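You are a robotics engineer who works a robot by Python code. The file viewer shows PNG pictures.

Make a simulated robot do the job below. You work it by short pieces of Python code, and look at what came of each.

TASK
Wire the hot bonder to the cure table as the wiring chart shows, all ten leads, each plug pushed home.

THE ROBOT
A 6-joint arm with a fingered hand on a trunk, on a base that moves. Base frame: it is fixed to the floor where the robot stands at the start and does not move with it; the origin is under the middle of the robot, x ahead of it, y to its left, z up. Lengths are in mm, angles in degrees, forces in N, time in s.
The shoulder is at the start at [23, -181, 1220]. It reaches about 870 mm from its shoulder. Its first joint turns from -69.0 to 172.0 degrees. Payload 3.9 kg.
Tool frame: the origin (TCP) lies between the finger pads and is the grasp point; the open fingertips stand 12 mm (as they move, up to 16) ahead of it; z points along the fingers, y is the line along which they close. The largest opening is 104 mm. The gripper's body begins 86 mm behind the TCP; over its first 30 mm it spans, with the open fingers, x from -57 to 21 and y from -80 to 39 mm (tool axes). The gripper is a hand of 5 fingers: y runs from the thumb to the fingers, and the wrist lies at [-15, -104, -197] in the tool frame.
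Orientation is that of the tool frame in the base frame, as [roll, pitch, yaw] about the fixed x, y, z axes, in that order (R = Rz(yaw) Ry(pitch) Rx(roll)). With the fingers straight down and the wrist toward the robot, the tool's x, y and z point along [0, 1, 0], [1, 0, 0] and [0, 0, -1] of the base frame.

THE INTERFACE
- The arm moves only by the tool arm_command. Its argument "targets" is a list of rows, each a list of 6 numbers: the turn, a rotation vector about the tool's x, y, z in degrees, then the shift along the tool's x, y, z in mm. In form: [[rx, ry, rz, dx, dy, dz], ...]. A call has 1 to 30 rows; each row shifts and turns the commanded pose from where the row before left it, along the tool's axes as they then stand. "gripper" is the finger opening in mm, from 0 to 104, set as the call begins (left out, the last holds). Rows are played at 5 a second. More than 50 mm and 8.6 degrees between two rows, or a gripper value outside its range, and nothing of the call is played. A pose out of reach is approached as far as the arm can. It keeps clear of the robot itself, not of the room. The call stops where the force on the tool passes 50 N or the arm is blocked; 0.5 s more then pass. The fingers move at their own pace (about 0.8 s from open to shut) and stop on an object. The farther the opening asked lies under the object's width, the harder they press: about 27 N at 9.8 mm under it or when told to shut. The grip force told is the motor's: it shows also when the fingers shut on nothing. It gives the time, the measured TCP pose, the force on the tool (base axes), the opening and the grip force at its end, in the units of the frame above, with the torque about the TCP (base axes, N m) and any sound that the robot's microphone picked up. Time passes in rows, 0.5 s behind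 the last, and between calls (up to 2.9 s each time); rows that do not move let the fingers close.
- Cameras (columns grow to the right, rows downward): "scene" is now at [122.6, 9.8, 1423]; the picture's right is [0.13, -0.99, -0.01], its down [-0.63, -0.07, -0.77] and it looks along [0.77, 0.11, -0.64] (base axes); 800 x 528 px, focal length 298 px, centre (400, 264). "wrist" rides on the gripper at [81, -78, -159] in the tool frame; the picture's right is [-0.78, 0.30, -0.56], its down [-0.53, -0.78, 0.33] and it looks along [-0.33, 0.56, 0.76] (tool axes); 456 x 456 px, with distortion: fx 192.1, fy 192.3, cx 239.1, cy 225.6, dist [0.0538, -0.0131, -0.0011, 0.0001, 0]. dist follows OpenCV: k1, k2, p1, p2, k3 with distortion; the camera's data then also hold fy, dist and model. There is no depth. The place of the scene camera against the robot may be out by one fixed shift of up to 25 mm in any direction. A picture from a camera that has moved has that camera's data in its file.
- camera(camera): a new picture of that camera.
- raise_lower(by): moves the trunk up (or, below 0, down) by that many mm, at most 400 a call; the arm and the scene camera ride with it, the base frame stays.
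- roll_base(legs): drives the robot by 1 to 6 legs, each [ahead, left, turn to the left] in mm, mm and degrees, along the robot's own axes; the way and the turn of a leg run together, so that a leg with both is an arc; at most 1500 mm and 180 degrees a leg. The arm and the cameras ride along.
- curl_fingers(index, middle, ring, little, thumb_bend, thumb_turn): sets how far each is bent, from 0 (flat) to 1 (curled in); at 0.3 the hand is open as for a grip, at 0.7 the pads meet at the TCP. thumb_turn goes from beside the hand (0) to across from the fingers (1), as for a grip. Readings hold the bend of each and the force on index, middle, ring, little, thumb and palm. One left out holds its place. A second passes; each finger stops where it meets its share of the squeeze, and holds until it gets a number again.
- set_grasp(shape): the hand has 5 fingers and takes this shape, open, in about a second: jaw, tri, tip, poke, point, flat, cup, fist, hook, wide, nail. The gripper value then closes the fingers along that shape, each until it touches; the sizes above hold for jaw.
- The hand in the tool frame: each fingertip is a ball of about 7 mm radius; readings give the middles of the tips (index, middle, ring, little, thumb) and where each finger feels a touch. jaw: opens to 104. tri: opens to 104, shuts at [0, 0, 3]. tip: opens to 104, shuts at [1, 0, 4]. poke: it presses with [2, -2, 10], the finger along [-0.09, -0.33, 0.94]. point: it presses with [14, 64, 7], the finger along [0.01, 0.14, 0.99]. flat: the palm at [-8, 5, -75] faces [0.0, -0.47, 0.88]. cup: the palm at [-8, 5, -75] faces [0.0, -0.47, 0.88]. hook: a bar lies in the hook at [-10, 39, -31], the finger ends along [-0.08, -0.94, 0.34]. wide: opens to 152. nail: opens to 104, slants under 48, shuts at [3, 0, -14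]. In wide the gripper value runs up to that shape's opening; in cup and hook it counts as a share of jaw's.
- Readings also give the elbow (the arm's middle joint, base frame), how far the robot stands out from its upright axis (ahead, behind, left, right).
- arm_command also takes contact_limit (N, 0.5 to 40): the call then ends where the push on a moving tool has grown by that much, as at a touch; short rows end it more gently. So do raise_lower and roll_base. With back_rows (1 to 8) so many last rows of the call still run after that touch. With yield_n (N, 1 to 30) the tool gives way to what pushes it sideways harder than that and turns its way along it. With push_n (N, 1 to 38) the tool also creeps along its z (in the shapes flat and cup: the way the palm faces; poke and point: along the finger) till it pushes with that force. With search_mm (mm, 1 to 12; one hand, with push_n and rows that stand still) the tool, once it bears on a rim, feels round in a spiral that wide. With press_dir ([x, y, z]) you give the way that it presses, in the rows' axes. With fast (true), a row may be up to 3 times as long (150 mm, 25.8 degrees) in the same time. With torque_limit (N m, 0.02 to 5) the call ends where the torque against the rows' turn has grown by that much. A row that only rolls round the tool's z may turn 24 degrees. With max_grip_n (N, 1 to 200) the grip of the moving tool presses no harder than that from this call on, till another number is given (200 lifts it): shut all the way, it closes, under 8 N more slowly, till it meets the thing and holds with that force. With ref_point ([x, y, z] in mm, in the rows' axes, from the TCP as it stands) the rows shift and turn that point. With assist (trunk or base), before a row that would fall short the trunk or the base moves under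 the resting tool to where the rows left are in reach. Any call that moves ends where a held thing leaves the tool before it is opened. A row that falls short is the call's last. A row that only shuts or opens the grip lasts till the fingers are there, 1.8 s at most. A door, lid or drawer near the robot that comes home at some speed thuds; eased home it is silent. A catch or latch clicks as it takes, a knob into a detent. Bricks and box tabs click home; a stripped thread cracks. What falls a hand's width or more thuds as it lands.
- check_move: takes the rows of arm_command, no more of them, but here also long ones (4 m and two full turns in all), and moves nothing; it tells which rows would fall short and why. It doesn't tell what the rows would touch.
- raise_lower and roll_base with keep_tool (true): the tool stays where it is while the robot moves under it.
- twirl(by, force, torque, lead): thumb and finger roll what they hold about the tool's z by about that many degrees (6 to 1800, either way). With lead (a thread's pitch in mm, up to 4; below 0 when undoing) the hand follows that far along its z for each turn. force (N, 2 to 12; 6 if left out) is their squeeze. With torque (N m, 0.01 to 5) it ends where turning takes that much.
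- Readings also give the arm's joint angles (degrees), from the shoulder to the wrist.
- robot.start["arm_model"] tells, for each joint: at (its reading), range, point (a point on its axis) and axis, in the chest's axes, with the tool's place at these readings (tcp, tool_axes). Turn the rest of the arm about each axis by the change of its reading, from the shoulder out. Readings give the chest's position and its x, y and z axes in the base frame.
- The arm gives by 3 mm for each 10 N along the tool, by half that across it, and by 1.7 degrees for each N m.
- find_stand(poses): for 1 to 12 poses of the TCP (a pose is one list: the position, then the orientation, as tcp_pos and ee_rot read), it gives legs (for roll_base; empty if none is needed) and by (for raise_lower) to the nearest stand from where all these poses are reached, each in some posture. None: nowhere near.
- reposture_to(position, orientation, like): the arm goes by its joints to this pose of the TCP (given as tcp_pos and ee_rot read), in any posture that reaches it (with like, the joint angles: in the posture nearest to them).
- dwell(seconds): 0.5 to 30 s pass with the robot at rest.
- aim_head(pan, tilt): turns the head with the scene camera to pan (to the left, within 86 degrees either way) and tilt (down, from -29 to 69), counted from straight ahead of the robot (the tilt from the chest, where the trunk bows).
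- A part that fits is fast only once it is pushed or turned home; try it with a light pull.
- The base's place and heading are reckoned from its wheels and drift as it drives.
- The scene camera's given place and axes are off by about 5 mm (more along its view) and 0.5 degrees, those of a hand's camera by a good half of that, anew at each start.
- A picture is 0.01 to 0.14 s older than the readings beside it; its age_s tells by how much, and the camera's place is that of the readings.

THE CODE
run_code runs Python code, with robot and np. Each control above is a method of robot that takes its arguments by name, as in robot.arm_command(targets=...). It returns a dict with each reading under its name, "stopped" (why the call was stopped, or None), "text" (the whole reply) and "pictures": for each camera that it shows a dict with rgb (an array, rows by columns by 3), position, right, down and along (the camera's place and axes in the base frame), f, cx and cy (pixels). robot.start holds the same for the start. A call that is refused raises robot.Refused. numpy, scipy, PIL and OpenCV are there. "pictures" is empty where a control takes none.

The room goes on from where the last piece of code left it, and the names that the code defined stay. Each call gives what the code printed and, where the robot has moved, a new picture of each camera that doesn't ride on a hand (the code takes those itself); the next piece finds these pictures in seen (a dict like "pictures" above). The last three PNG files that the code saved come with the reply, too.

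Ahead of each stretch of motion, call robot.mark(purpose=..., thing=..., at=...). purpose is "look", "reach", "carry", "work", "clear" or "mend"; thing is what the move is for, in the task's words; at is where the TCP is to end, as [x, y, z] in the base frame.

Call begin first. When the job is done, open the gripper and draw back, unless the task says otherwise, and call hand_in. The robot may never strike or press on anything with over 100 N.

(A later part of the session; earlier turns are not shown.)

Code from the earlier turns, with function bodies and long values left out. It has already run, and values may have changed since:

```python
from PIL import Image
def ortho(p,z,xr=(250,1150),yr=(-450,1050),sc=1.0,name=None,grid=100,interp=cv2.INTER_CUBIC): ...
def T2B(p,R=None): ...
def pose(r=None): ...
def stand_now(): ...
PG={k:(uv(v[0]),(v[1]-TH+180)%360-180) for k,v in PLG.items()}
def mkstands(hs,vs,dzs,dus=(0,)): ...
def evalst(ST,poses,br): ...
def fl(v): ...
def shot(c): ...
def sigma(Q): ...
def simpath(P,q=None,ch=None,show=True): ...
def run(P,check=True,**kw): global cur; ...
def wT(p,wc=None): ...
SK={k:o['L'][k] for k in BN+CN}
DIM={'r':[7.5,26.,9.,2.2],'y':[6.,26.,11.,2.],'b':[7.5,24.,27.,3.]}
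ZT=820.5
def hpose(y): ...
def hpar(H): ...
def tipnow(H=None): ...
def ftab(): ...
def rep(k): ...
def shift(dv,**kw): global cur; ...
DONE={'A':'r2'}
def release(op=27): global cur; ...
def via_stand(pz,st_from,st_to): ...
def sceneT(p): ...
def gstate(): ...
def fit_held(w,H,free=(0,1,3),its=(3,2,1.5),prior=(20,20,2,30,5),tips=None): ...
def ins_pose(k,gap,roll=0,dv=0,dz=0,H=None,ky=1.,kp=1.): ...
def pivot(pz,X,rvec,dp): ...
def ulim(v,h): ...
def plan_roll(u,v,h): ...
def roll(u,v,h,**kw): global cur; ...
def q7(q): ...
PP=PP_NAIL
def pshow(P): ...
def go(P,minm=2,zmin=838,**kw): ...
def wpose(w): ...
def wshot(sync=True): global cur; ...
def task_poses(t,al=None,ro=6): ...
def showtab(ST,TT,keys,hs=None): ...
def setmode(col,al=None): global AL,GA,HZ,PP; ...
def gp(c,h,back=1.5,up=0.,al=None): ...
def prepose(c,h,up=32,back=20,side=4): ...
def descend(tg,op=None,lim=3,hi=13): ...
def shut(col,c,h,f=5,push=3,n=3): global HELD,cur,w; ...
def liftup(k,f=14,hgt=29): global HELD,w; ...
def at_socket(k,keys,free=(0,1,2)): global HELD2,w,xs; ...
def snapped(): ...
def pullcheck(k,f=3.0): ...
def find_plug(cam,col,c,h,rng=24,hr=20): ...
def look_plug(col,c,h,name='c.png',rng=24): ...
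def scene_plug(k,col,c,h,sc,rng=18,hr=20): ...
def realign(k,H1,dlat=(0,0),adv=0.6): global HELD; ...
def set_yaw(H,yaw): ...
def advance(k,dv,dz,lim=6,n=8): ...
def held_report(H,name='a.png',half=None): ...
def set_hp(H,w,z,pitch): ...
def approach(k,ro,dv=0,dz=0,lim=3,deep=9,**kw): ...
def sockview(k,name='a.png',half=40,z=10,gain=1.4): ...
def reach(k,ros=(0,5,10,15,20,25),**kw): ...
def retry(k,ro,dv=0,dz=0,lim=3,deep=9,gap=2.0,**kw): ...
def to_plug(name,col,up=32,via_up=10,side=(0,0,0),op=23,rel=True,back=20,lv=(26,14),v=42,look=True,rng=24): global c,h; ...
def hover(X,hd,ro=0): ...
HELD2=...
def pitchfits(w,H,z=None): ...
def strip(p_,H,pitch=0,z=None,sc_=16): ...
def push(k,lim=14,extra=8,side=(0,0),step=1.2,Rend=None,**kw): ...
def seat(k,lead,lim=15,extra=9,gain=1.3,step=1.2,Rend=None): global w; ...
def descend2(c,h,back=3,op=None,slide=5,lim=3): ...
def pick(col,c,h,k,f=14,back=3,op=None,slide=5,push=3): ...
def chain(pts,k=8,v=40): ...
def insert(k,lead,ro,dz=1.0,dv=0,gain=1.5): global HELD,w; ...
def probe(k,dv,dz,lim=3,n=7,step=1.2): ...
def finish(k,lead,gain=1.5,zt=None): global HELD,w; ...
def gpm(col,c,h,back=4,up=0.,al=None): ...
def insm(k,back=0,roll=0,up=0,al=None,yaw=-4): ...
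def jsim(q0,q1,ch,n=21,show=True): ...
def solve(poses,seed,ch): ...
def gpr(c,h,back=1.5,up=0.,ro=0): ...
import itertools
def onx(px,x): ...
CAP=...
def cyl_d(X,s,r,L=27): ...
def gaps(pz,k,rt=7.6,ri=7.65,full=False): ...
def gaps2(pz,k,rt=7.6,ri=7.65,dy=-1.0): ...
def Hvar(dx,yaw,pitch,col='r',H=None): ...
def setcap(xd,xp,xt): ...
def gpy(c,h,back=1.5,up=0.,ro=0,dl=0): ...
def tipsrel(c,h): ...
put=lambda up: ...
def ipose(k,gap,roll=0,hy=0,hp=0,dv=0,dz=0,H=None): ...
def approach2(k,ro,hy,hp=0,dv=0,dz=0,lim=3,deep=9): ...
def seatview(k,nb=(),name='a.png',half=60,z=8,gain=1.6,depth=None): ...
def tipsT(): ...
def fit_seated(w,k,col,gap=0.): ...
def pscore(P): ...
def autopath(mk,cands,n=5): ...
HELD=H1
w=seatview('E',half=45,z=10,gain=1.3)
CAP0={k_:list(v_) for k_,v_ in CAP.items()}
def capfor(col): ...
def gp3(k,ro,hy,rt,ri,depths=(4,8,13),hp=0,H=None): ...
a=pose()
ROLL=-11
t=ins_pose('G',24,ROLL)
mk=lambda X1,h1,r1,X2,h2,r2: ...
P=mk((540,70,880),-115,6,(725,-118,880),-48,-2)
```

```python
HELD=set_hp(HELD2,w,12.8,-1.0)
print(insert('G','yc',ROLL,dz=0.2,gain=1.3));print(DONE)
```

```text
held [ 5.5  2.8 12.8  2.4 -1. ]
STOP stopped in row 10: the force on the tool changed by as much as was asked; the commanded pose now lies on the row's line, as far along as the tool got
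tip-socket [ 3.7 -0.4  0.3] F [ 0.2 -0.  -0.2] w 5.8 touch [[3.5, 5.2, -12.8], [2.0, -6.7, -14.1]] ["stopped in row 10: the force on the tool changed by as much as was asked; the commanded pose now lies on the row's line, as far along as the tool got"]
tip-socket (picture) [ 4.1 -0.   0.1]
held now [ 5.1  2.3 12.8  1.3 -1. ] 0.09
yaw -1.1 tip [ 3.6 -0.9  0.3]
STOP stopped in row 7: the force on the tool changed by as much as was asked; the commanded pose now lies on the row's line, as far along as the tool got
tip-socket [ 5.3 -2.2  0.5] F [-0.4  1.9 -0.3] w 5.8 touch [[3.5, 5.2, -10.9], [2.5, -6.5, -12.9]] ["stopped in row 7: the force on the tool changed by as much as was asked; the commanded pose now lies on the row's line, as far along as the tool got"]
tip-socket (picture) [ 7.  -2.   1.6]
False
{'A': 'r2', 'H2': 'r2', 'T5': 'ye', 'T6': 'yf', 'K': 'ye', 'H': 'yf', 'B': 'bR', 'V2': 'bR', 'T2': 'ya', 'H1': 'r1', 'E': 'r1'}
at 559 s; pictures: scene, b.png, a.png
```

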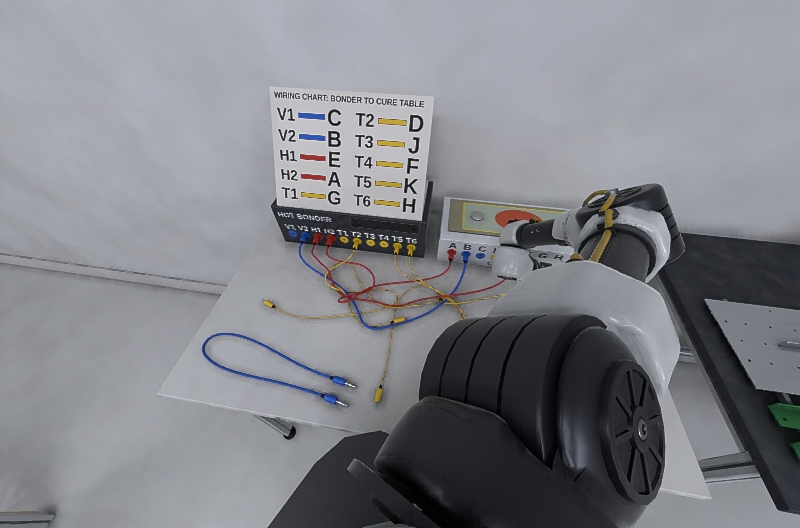

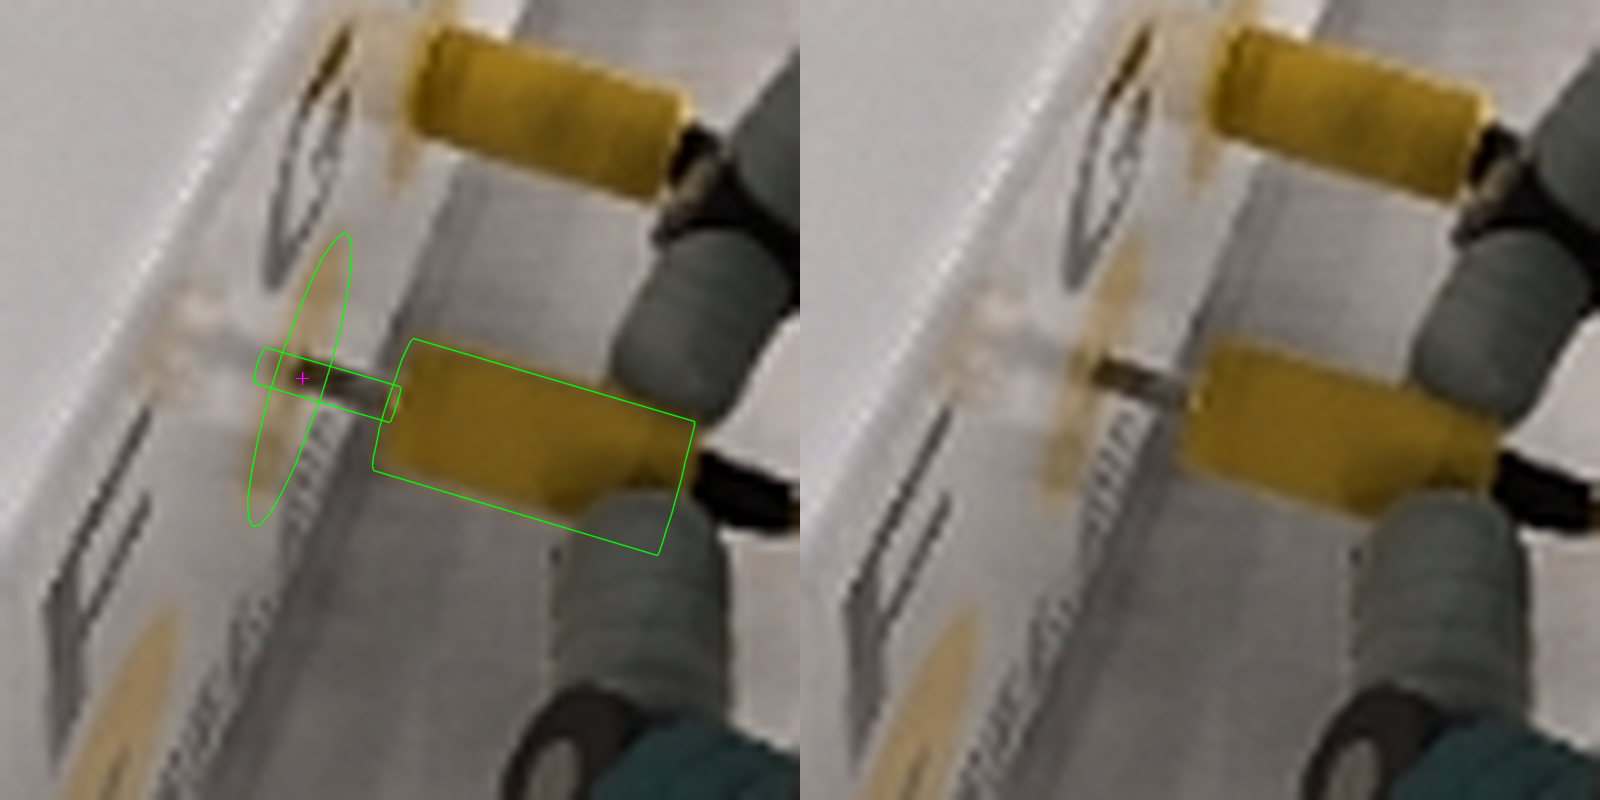

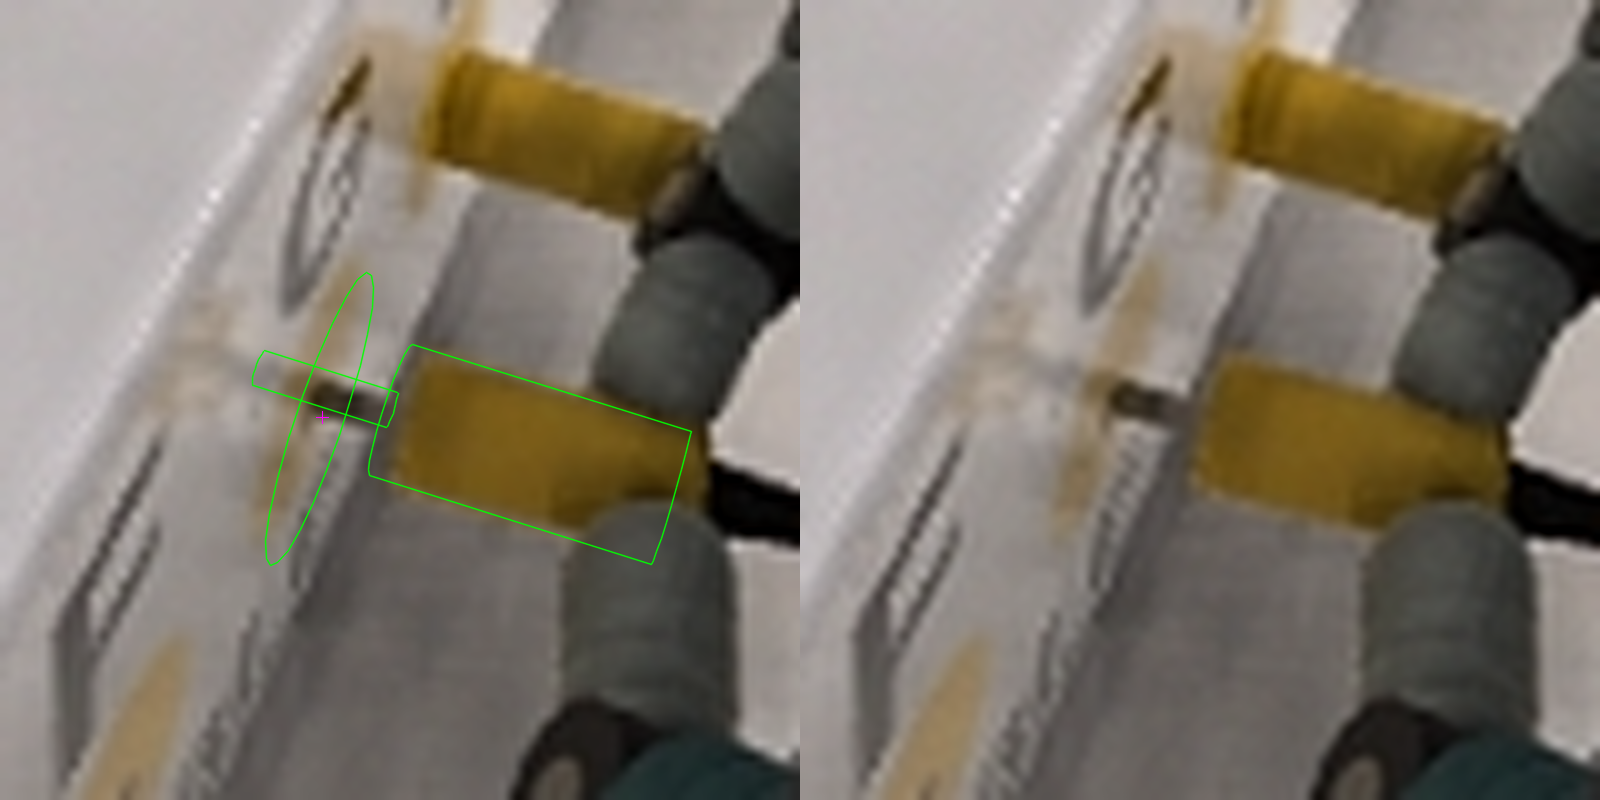

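```python
def held_now(k,dx=-1):
    global w
    w=wshot();H=dict(HELD);y=hpar(H);y[0]+=dx;H['c'],H['a']=hpose(y);H1,y1,e1,_=fit_held(w,H,its=(3.5,2.5,1.5));p,R=pose();a_=R@H1['a'];yaw=np.degrees(np.arctan2(a_[1],a_[0]))
    print('held',y1.round(1),round(e1,2),'tip',(tipnow(H1)-SK[k]).round(1),'world yaw',round(yaw,1),'F',ftab().round(1));return H1,yaw
def home(k,lead,dv=0,dz=0,lim=13,grip=22,n=None,step=1.2,gain=1.3,nb=()):
    global w
    rem=DIM[HELD['col']][2]-(tipnow()-SK[k])[0];n=n or int(np.ceil((rem+10)/step))
    shift([[0.2,dv/2,dz/2],[0.6,dv/2,dz/2]]+[[step,0,0]]*n,contact_limit=lim,gripper=0,max_grip_n=grip);rep(k);sn=snapped()
    if sn:
        ok=pullcheck(k,2.3);print('holds',ok)
        if ok: DONE[k]=lead
    w=seatview(k,nb,half=50,z=9,gain=gain);return sn
HELD,yaw=held_now('G')
home('G','yc',dv=2.2,dz=-0.6)
```

```text
held [ 3.   2.2 12.8  2.9 -1. ] 0.09 tip [ 5.  -1.4  1.4] world yaw 1.8 F [-0.4  1.9 -0.3]
tip-socket [ 9.2  0.6 -0.6] F [-4.9  1.1  1. ] w 6.3 touch [[3.7, 5.2, -11.2], [1.7, -6.6, -14.2]] ["stopped in row 14: the force on the tool changed by as much as was asked; the commanded pose now lies on the row's line, as far along as the tool got"]
at 562 s; pictures: scene, a.png
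```

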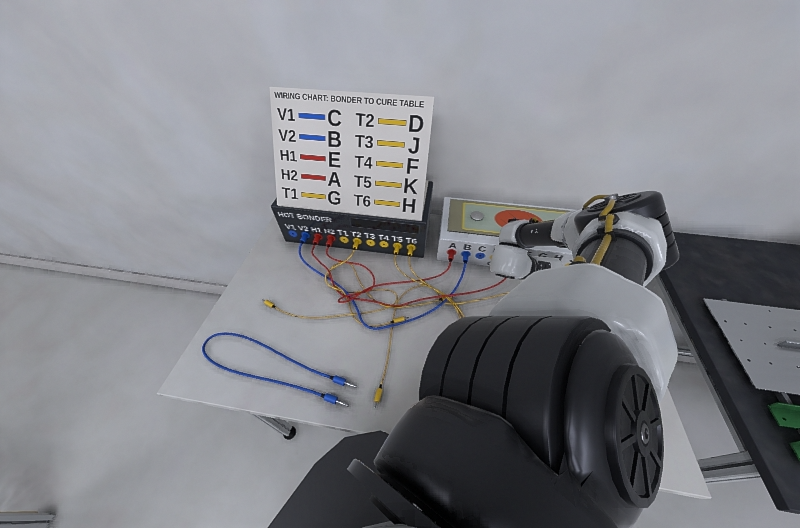

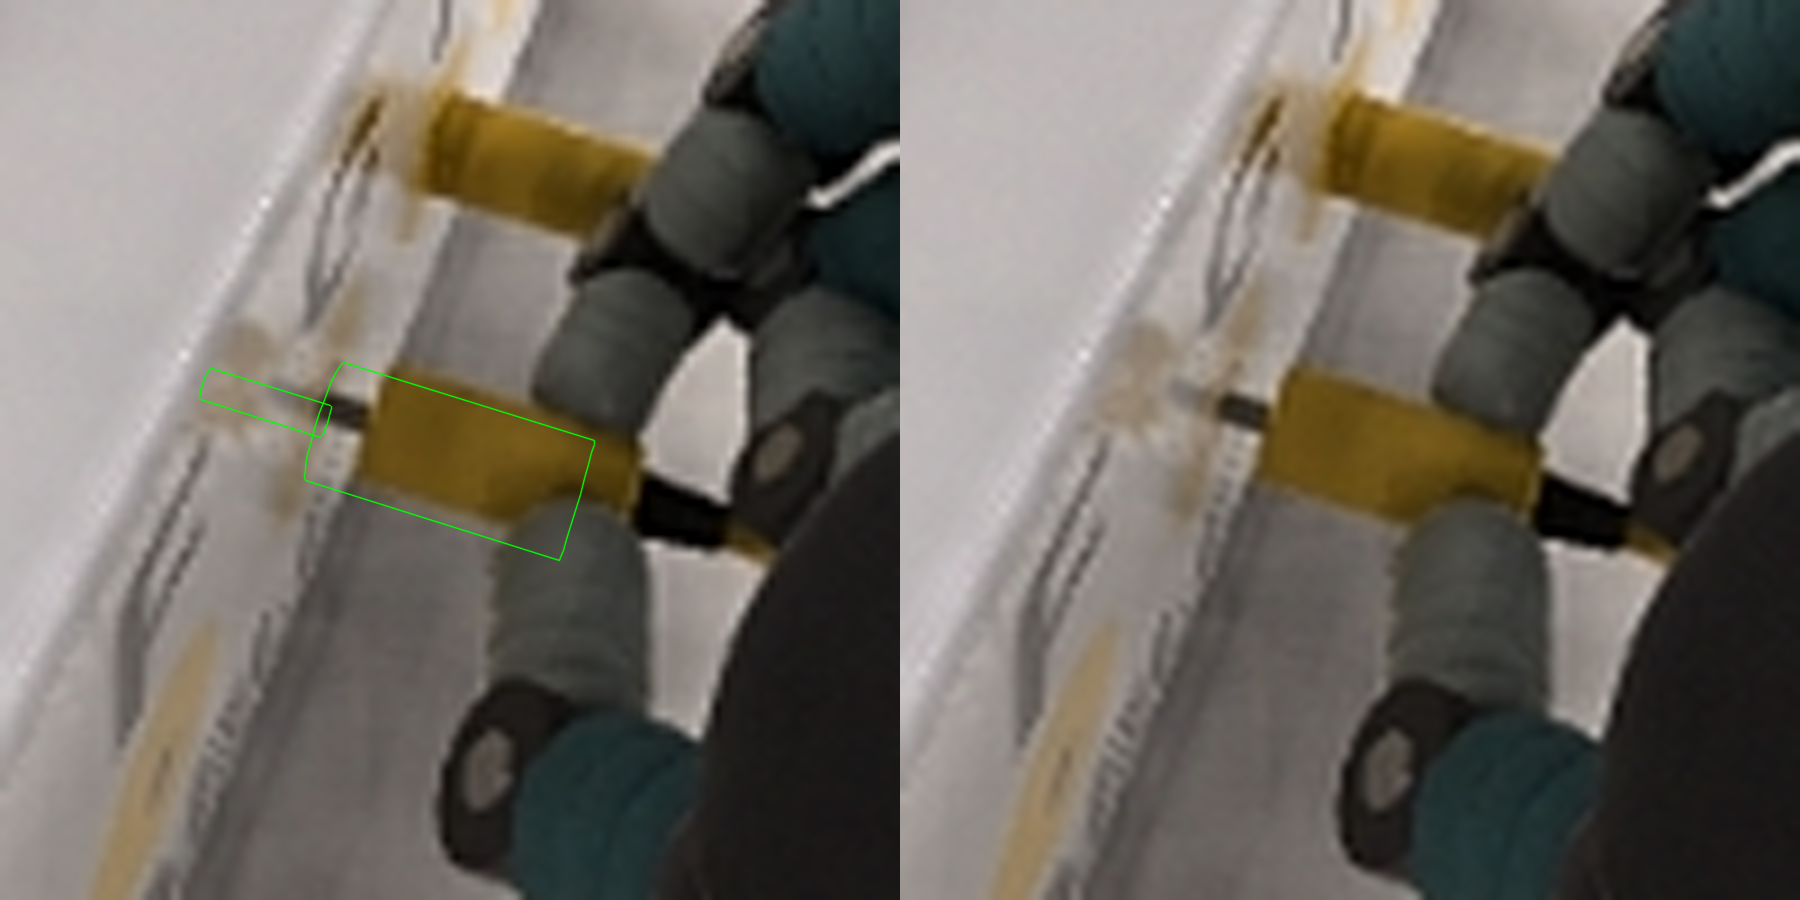

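```python
HELD,yaw=held_now('G')
def home2(k,lead,dyaw=0,dv=0,dz=0,lim=13,grip=22,step=1.2,gain=1.3,nb=(),extra=9,back=0.8):
    global w
    a=pose();X=SK[k].copy();rem=DIM[HELD['col']][2]-(tipnow()-SK[k])[0]
    P=[pivot(a,X,[0,0,dyaw*f],[-back*f,dv*f,dz*f]) for f in (0.5,1)];P+=[(P[-1][0]+[step*i,0,0],P[-1][1]) for i in range(1,int(np.ceil((rem+extra)/step))+1)]
    Q,inf=simpath(P,show=False);assert min(inf['margin'])>1 and inf['err']<0.6 and inf['clear']>-4,inf
    run(P,contact_limit=lim,gripper=0,max_grip_n=grip);rep(k);sn=snapped()
    if sn:
        ok=pullcheck(k,2.3);print('holds',ok)
        if ok: DONE[k]=lead
    w=seatview(k,nb,half=50,z=9,gain=gain);return sn
home2('G','yc',dyaw=-4,dv=0,dz=0.3,lim=11,grip=24)
```

```text
held [ 1.9  1.3 12.8 -0.5 -1. ] 0.1 tip [ 8.  -2.2  0.4] world yaw -1.8 F [-4.9  1.1  1. ]
STOP stopped in row 13: the force on the tool changed by as much as was asked; the commanded pose now lies on the row's line, as far along as the tool got
tip-socket [13.  -3.  -0.9] F [-5.8  1.9  0.6] w 6.4 touch [[3.9, 4.8, -11.9], [2.8, -6.9, -13.9]] ['heard: snap', "stopped in row 13: the force on the tool changed by as much as was asked; the commanded pose now lies on the row's line, as far along as the tool got"]
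pull: from 5.8 to 1.1 moved -3.2 of 5.2
tip-socket [ 9.8 -1.9  1.2] F [ 1.1  0.3 -1.3] w 5.4 touch [[3.9, 4.7, -13.1], [4.2, -7.4, -14.2]] []
holds False
at 566 s; pictures: scene, a.png
```

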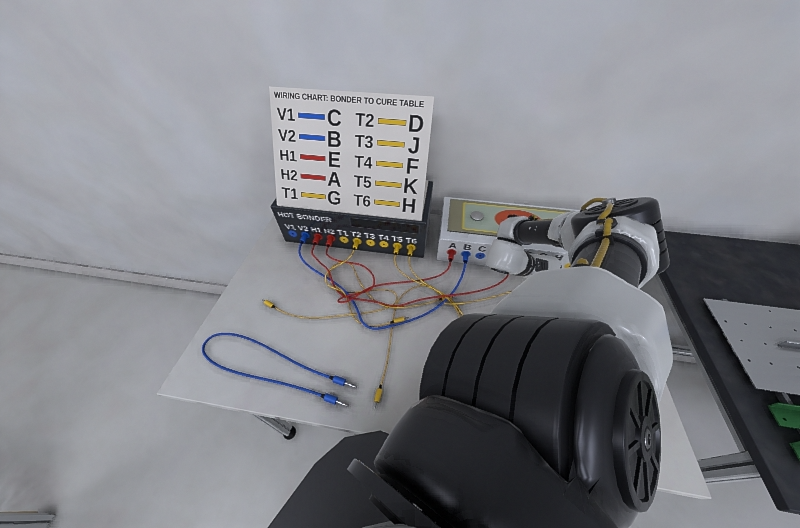

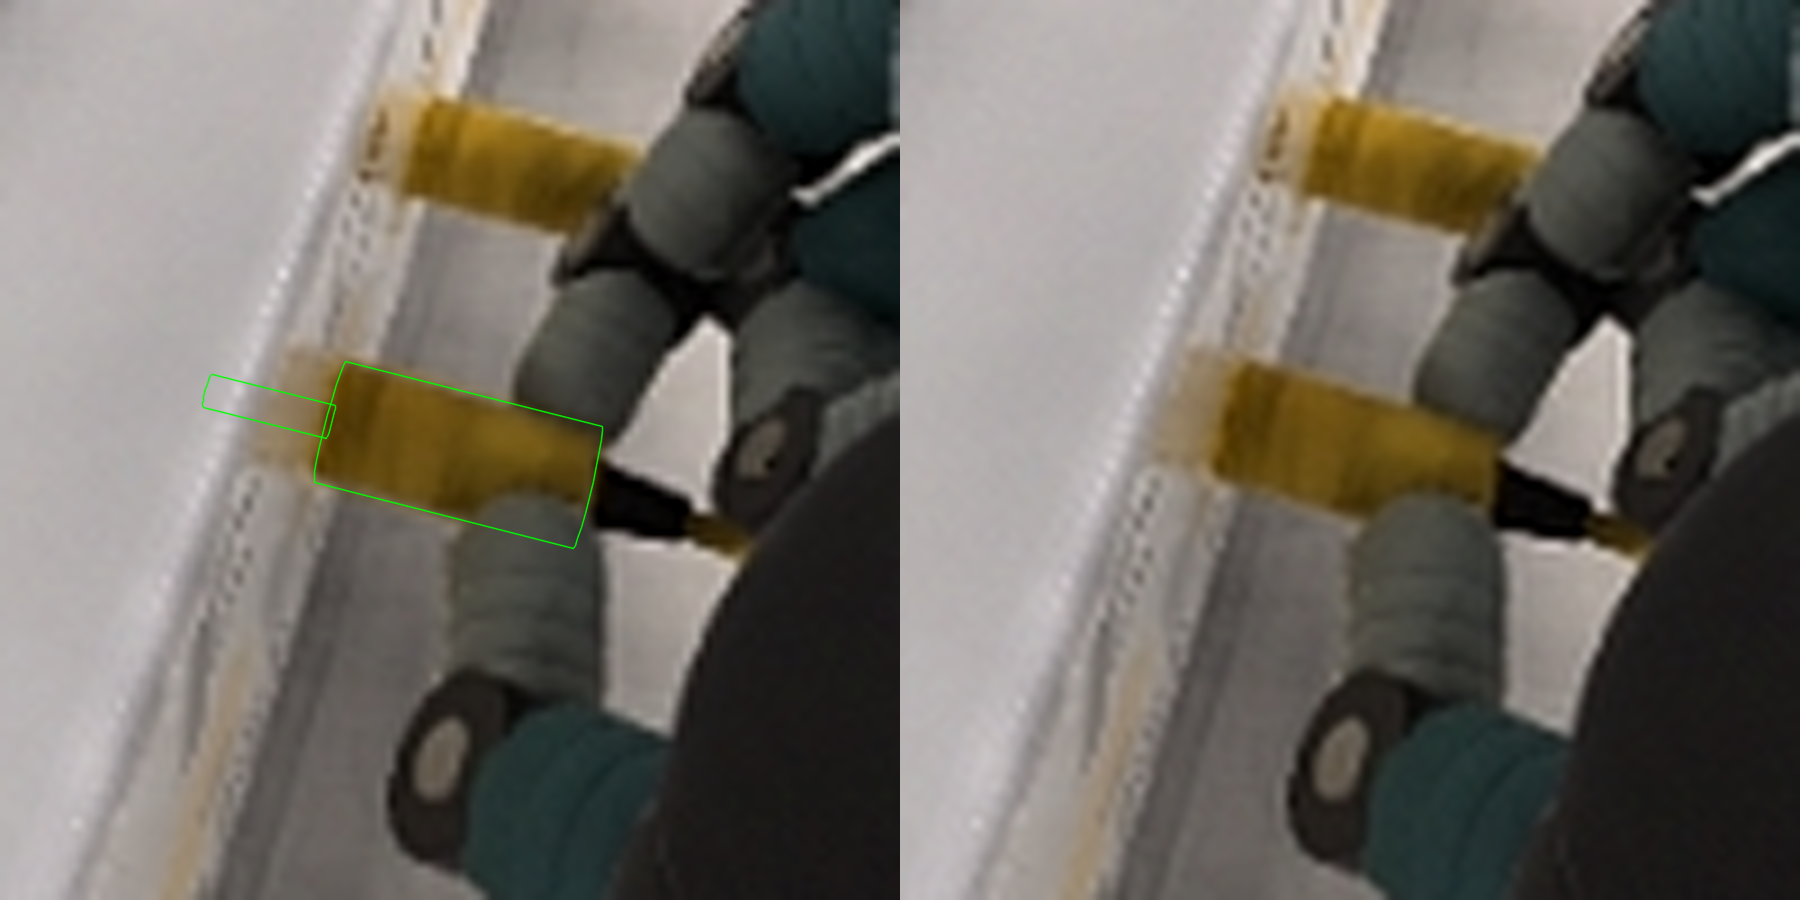

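```python
shift([[-1.6,0,0]]);rep('G');w=seatview('G',half=50,z=9,gain=1.3)
if ftab()[0]>2: DONE['G']='yc'
sc=shot('scene');sc['rgb']=np.mean([shot('scene')['rgb'].astype(float) for i in range(5)],0).astype(np.uint8);sc=sceneT(sc)
ortho(sc,ZT+5,(350,880),(-40,660),2.1,'b.png',50)
```

```text
tip-socket [ 8.6 -1.8  0.4] F [ 4.5 -0.4 -0.5] w 5.5 touch [[3.8, 5.4, -12.4], [4.1, -6.5, -13.4]] []
at 567 s; pictures: scene, a.png, b.png
```

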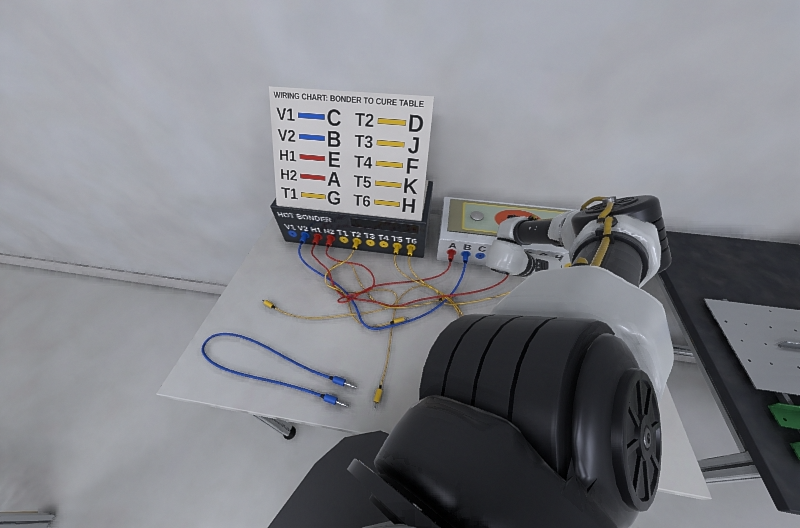

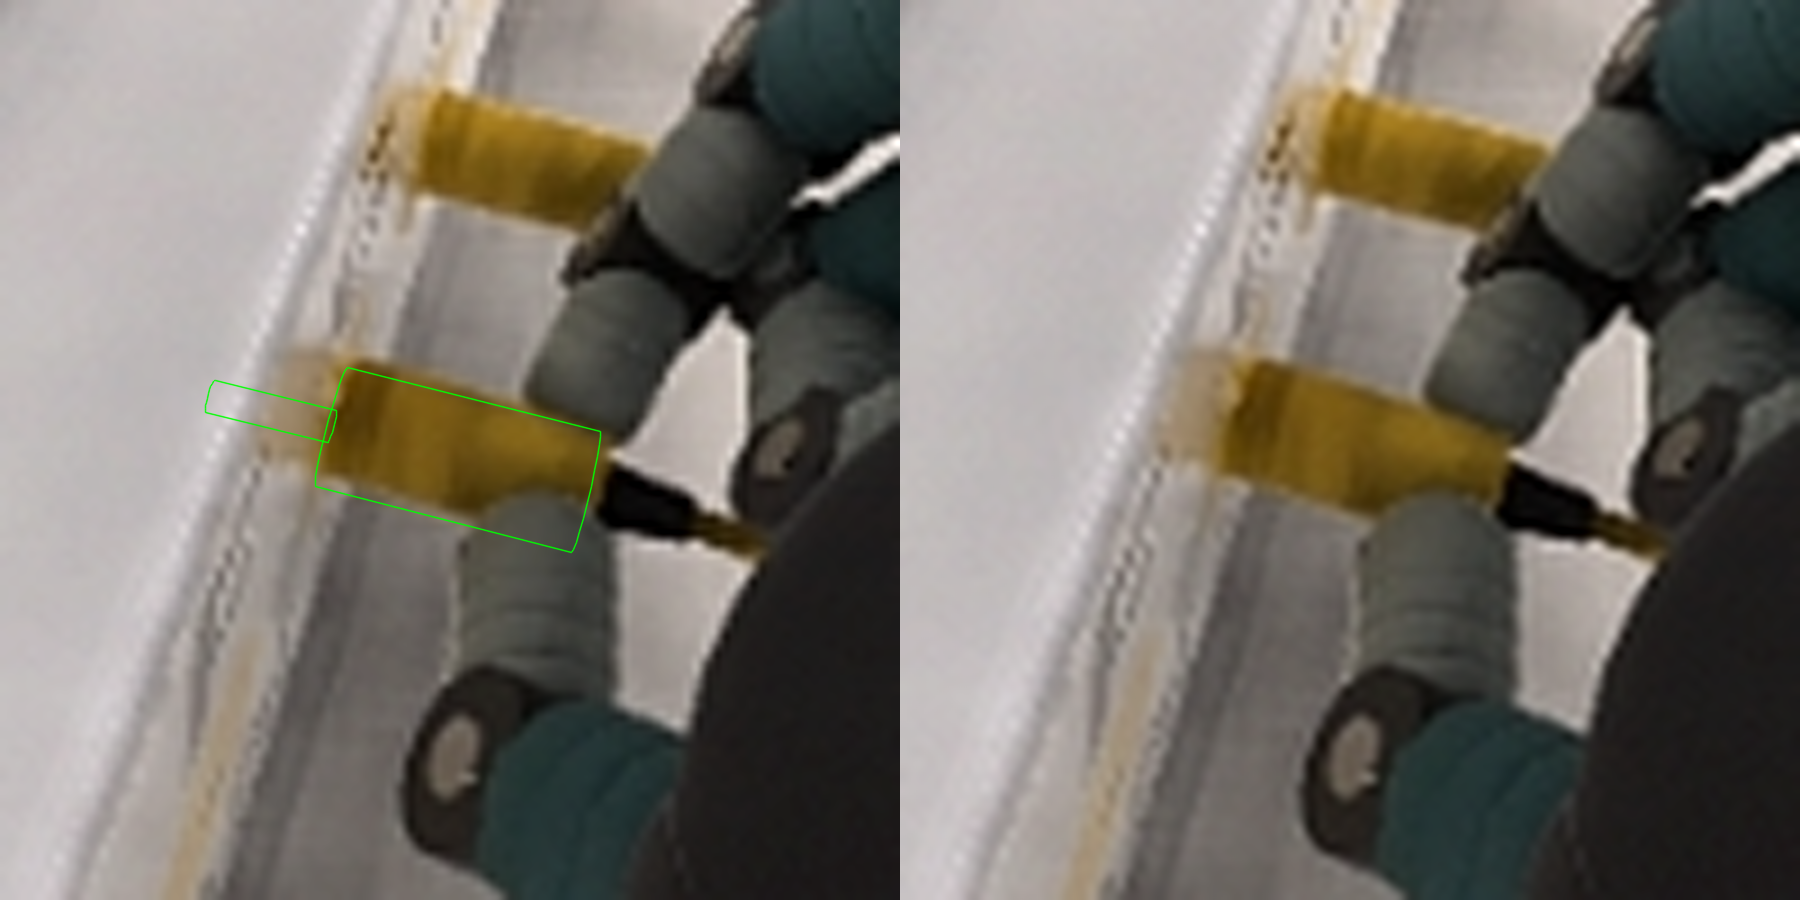

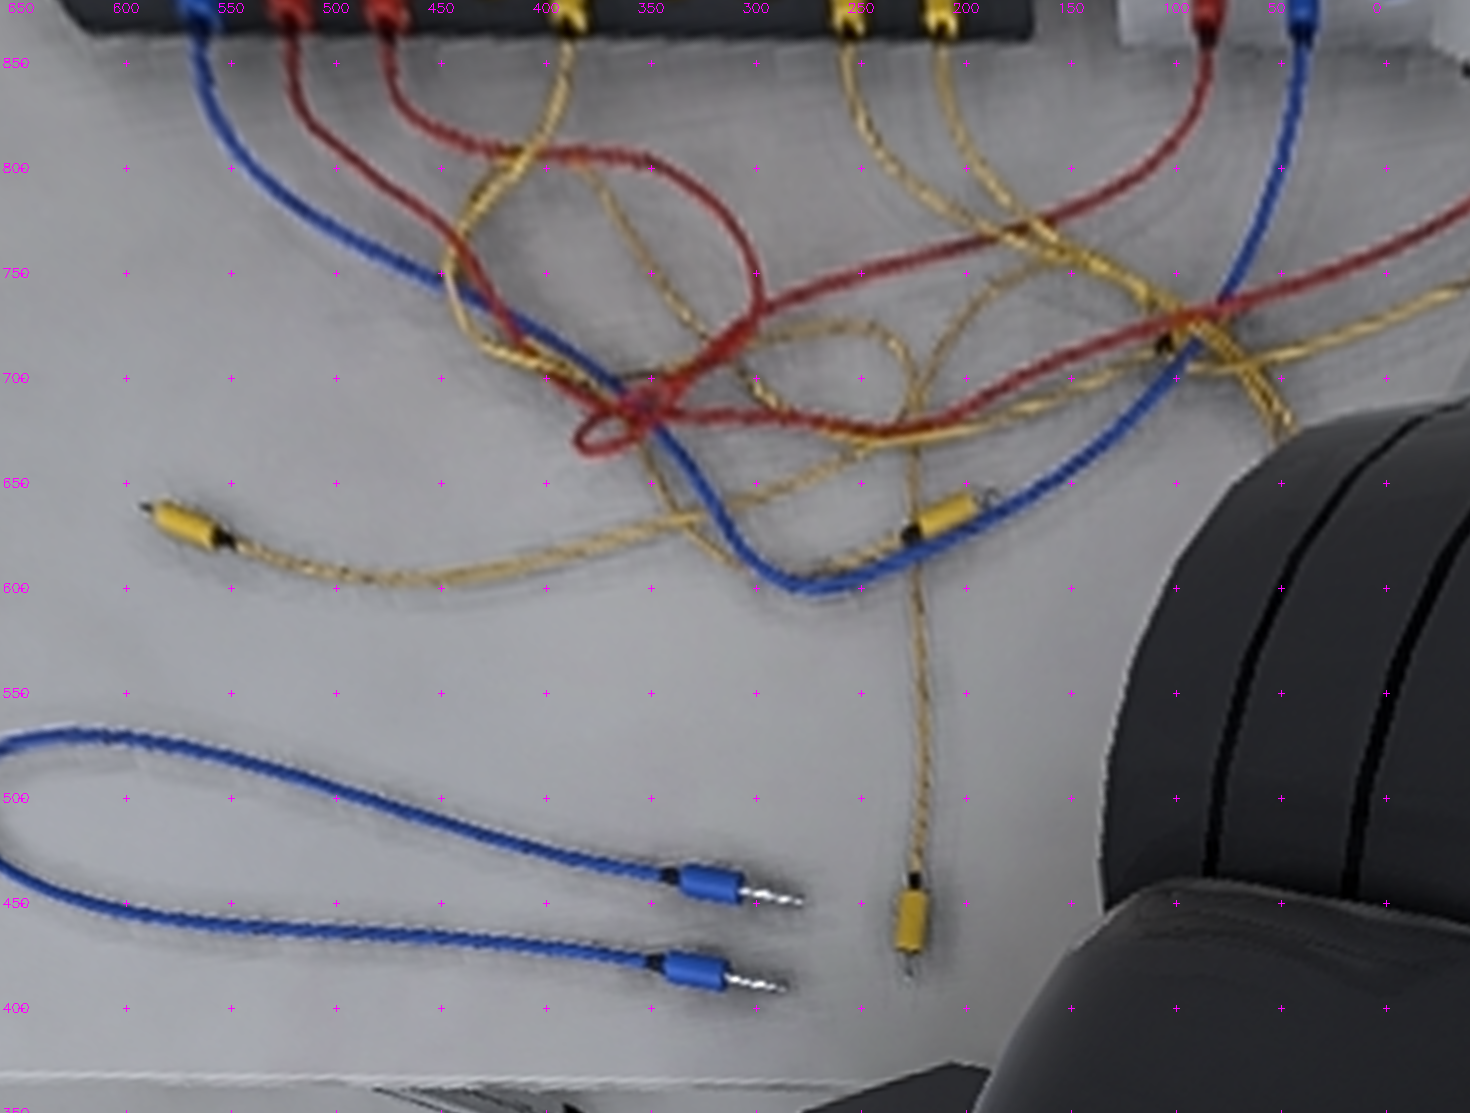

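```python
c,h=scene_plug('yc1','y',PG['yc1'][0],180,sc);PG['yc1']=(c+[-3,-1,0],h)
c,h=scene_plug('ya2','y',np.array([632,570,0.]),70,sc);PG['ya2']=(c,h)
c,h=scene_plug('yb2','y',np.array([637,208,0.]),-65,sc);PG['yb2']=(c,h)
def window(name,poses,br,hs,dz,vs=range(-300,900,25),thr=10):
    out=[]
    for hh in hs:
        ST=mkstands([hh],vs,[dz]);M,QQ,CL=evalst(ST,poses,br);SG=sigma(QQ.reshape(-1,6)).reshape(M.shape);ok=(M.min(1)>=thr)&(CL.min(1)>3)&(SG.min(1)>18);v_=np.array(list(vs))[ok]
        if len(v_): out.append(f'h{hh}:{v_.min()}..{v_.max()}')
    print(name,br,dz,' '.join(out))
pk=lambda n,col='y':[gpm(col,PG[n][0],PG[n][1],10),gpm(col,PG[n][0],PG[n][1],10,30)]
ins=lambda k,ro:[insm(k,-2,ro),insm(k,38,ro)]
for dz in (70,120):
    for n in ('yc1','ya2','yd1','yd2','yb2'): window(n,pk(n),'N',range(-10,81,10),dz)
    window('bL1',pk('bL1','b'),'N',range(-10,81,10),dz)
    for k,ro in (('T1',10),('T3',8),('T4',0),('V1',0),('D',10),('J',8),('F',10),('C',12)): window(k,ins(k,ro),'N',range(-10,81,10),dz)
```

```text
yc1 [441.  226.1 826.8] 174.7 0.16 0.97
ya2 [630.7 574.6 826.8] 71.7 0.19 0.93
yb2 [634.1 210.2 826.8] -65.9 0.23 0.97
yc1 N 70 h10:400..575 h20:275..675 h30:75..700 h40:-25..300 h50:-175..225 h60:-275..150 h70:-300..100 h80:-300..25
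ya2 N 70 h-10:750..875 h0:675..875 h10:625..875 h20:575..875 h30:500..775 h40:425..700 h50:300..625 h60:100..575 h70:50..500 h80:25..450
yd1 N 70 h-10:175..550 h0:150..575 h10:100..575 h20:50..250 h30:0..200 h40:-75..125 h50:-150..75 h60:-300..25 h70:-300..-50 h80:-300..-75
yd2 N 70 h-10:275..550 h0:175..600 h10:125..600 h20:75..250 h30:25..50 h40:-25..0 h50:-75..-50 h60:-150..-100 h70:-300..-125 h80:-300..-150
yb2 N 70 
bL1 N 70 h50:500..500 h60:400..425 h70:300..350 h80:200..275
T1 N 70 h20:500..875 h30:450..875 h40:375..875 h50:325..675 h60:250..450 h70:200..200
T3 N 70 h10:475..475 h20:425..575 h30:375..775 h40:300..825 h50:250..550 h60:175..375 h70:125..125
T4 N 70 h20:425..550 h30:375..650 h40:300..800 h50:225..600 h60:175..375
V1 N 70 h10:875..875 h20:825..875 h30:750..875 h40:650..875 h50:525..875 h60:475..725
D N 70 h0:175..350 h10:100..375 h20:50..400 h30:-25..425 h40:-75..450 h50:-150..150 h60:-200..-25 h70:-250..-225
J N 70 h0:-50..125 h10:-100..150 h20:-150..200 h30:-225..225 h40:-250..250 h50:-300..-50 h60:-300..-200
F N 70 h0:75..250 h10:0..300 h20:-50..325 h30:-100..350 h40:-150..375 h50:-225..75 h60:-275..-100 h70:-300..-275
C N 70 h0:200..375 h10:125..400 h20:75..425 h30:25..475 h40:-50..500 h50:-100..200 h60:-175..25 h70:-225..-200
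yc1 N 120 h10:375..550 h20:150..650 h30:50..650 h40:-50..650 h50:-225..300 h60:-250..200 h70:-275..125 h80:-300..75
ya2 N 120 h-10:725..875 h0:675..875 h10:600..875 h20:550..875 h30:500..825 h40:400..775 h50:250..700 h60:150..625 h70:100..550 h80:75..500
yd1 N 120 h-10:175..525 h0:125..525 h10:75..550 h20:25..550 h30:-25..225 h40:-100..175 h50:-175..100 h60:-300..50 h70:-300..0 h80:-300..-50
yd2 N 120 h-10:175..550 h0:150..575 h10:100..575 h20:50..575 h30:0..225 h40:-50..150 h50:-100..100 h60:-175..50 h70:-300..0 h80:-300..-50
yb2 N 120 h50:575..600 h60:475..525 h70:375..400 h80:250..300
bL1 N 120 h30:825..875 h40:675..750 h50:550..600 h60:450..500 h70:350..425 h80:225..350
T1 N 120 h30:525..550 h40:450..850 h50:375..875 h60:300..475 h70:225..250
T3 N 120 h30:475..575 h40:375..700 h50:300..800 h60:225..400 h70:150..200
T4 N 120 h30:500..550 h40:400..625 h50:300..700 h60:225..425 h70:150..225
V1 N 120 h30:825..875 h40:775..875 h50:675..875 h60:525..775 h70:450..600
D N 120 h20:200..250 h30:75..350 h40:0..400 h50:-75..425 h60:-150..25 h70:-200..-200
J N 120 h30:-125..125 h40:-200..175 h50:-250..225 h60:-300..-175
F N 120 h20:125..175 h30:0..275 h40:-75..300 h50:-175..350 h60:-225..-75 h70:-250..-250
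C N 120 h20:250..275 h30:125..375 h40:25..425 h50:-50..450 h60:-125..50 h70:-175..-150
at 567 s; pictures: none, as the robot has not moved
```

```python
PG['yb1']=(np.array([722,95,826.8]),-60.)
for dz in (120,):
    for n in ('yb2','yb1','yc1'): window(n,pk(n),'P-',range(30,91,10),dz)
    for n in ('bL1','bL2'): window(n,pk(n,'b'),'P-',range(30,91,10),dz)
    for k,ro in (('F',9),('T4',-6),('T4',4),('V1',-6),('V1',4),('C',12)): window(k+str(ro),ins(k,ro),'P-',range(30,91,10),dz)
print(stand_now())
a=pose();X0=a[0]+a[1]@PP
mk=lambda X,hh,ro:chain([a,hover(X0+[-22,6,26],-10,-8),hover(X,hh,ro)],v=42)
P=autopath(mk,itertools.product([(700,100,900),(690,130,895),(700,140,890)],(-50,-65),(0,8,14)))
```

```text
yb2 P- 120 h50:525..700 h60:425..675 h70:325..425 h80:225..325 h90:125..225
yb1 P- 120 h60:325..500 h70:225..425
yc1 P- 120 h30:-100..625 h40:-150..625 h50:-175..300 h60:-225..225 h70:-250..150 h80:-275..75 h90:-300..-225
bL1 P- 120 h30:750..875 h40:625..875 h50:500..625 h60:400..525 h70:300..450 h80:175..375 h90:-50..300
bL2 P- 120 h30:725..875 h40:600..725 h50:500..600 h60:400..525 h70:300..450 h80:175..375 h90:-50..325
F9 P- 120 h50:125..300 h60:0..150 h70:-125..0 h80:-225..-100 h90:-300..-200
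T4-6 P- 120 h60:575..675 h70:400..525 h80:275..400 h90:175..300
T44 P- 120 h50:650..650 h60:450..675 h70:325..450 h80:200..325 h90:100..250
V1-6 P- 120 h60:850..875 h70:725..825 h80:600..725 h90:475..625
V14 P- 120 h60:775..875 h70:650..775 h80:500..675 h90:400..550
C12 P- 120 h40:375..400 h50:225..400 h60:100..250 h70:-25..100 h80:-150..0 h90:-225..-100
(np.float64(137.37305026330563), np.float64(148.5905896611927), np.float64(64.06090622063368), 120.59999999999991)
((700, 100, 900), -50, 14) 9 [11.0, 63.0, 61.0, 30.0, 7.0, 142.0] sg 23 cl 54 err 0.0 step 11
((700, 100, 900), -65, 14) 10 [13.0, 64.0, 62.0, 31.0, 4.0, 134.0] sg 26 cl 54 err 0.0 step 10
((690, 130, 895), -50, 14) 10 [12.0, 63.0, 61.0, 23.0, 2.0, 143.0] sg 25 cl 54 err 0.0 step 10
((700, 140, 890), -65, 14) 10 [15.0, 65.0, 62.0, 24.0, -0.0, 136.0] sg 29 cl 54 err 0.0 step 11
((690, 130, 895), -65, 14) 10 [14.0, 65.0, 62.0, 28.0, 0.0, 134.0] sg 28 cl 54 err 0.0 step 10
at 567 s; pictures: none, as the robot has not moved
```

```python
S1=(ulim(400,70),400,70,120);s0=stand_now()
for X in [(655,205,900),(660,190,895),(650,220,890)]:
    tf=hover(X,-66,0);tv=via_stand(tf,s0,S1);print((tv[0]+tv[1]@PP).round())
    P=chain([a,hover(X0+[-22,6,26],-10,-10),tv],v=42);simpath(P)
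print(plan_roll(*S1[:3]))
```

```text
[629. -99. 900.]
{'n': 11, 'err': np.float64(24.8), 'margin': [-20.0, 42.0, 61.0, 28.0, 36.0, 139.0], 'clear': 53, 'sigma': 2, 'step': 31, 'zmin': 869, 'qend': [-86.0, 105.0, 80.0, -56.0, 55.0, 33.0]}
[ 633. -114.  895.]
{'n': 11, 'err': np.float64(23.0), 'margin': [4.0, 60.0, 61.0, 28.0, 28.0, 135.0], 'clear': 53, 'sigma': 9, 'step': 10, 'zmin': 869, 'qend': [-46.0, 71.0, 75.0, -99.0, 87.0, 37.0]}
[626. -83. 890.]
{'n': 11, 'err': np.float64(4.8), 'margin': [-4.0, 55.0, 61.0, 28.0, 31.0, 137.0], 'clear': 53, 'sigma': 2, 'step': 10, 'zmin': 869, 'qend': [-70.0, 92.0, 79.0, -73.0, 68.0, 35.0]}
([[111.671, 58.134, 2.97], [120.393, 37.381, 2.97]], np.float64(1.5162148078000541))
at 567 s; pictures: none, as the robot has not moved
```

```python
for X,ro in [((660,265,892),-3),((665,275,892),0),((650,270,888),-3)]:
    tf=hover(X,-66,ro);tv=via_stand(tf,s0,S1);print((tv[0]+tv[1]@PP).round())
    P=chain([a,hover(X0+[-22,6,24],-10,-11),tv],v=42);simpath(P)
```

```text
[641. -39. 892.]
{'n': 10, 'err': np.float64(0.0), 'margin': [19.0, 69.0, 61.0, 28.0, 15.0, 137.0], 'clear': 54, 'sigma': 36, 'step': 7, 'zmin': 869, 'qend': [-34.0, 70.0, 73.0, -101.0, 100.0, 35.0]}
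[647. -30. 892.]
{'n': 11, 'err': np.float64(0.0), 'margin': [18.0, 69.0, 61.0, 27.0, 16.0, 134.0], 'clear': 52, 'sigma': 36, 'step': 7, 'zmin': 868, 'qend': [-34.0, 71.0, 74.0, -101.0, 97.0, 38.0]}
[631. -33. 888.]
{'n': 10, 'err': np.float64(0.0), 'margin': [19.0, 69.0, 61.0, 28.0, 14.0, 135.0], 'clear': 54, 'sigma': 36, 'step': 7, 'zmin': 869, 'qend': [-33.0, 69.0, 74.0, -102.0, 100.0, 37.0]}
at 567 s; pictures: none, as the robot has not moved
```

```python
release(19);a=pose();X0=a[0]+a[1]@PP
tf=hover((660,265,892),-66,-3);tv=via_stand(tf,stand_now(),S1)
robot.mark(purpose='reach',thing='yellow lead plug',at=fl(T2B(gp(*PG['yb2'])[0])))
if go(chain([a,hover(X0+[-22,6,24],-10,-11),tv],v=42)): roll(*S1[:3])
w=wshot();cam=wT(w);Image.fromarray(w['rgb']).resize((912,912),Image.LANCZOS).save('b.png');ortho(cam,ZT+5,(540,860),(-40,380),3.0,'a.png',50);print((pose()[0]+pose()[1]@PP).round())
```

```text
{'n': 10, 'err': np.float64(0.0), 'margin': [21.0, 70.0, 61.0, 27.0, 14.0, 137.0], 'clear': 53, 'sigma': 38, 'step': 7, 'zmin': 868, 'qend': [-33.0, 70.0, 72.0, -102.0, 100.0, 35.0]}
legs [[111.654, 58.241, 3.02], [120.434, 37.391, 3.02]] excess 1.5 clear 59
stand [134. 400.  70. 120.]
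[657. 265. 892.]
at 575 s; pictures: scene, b.png, a.png
```

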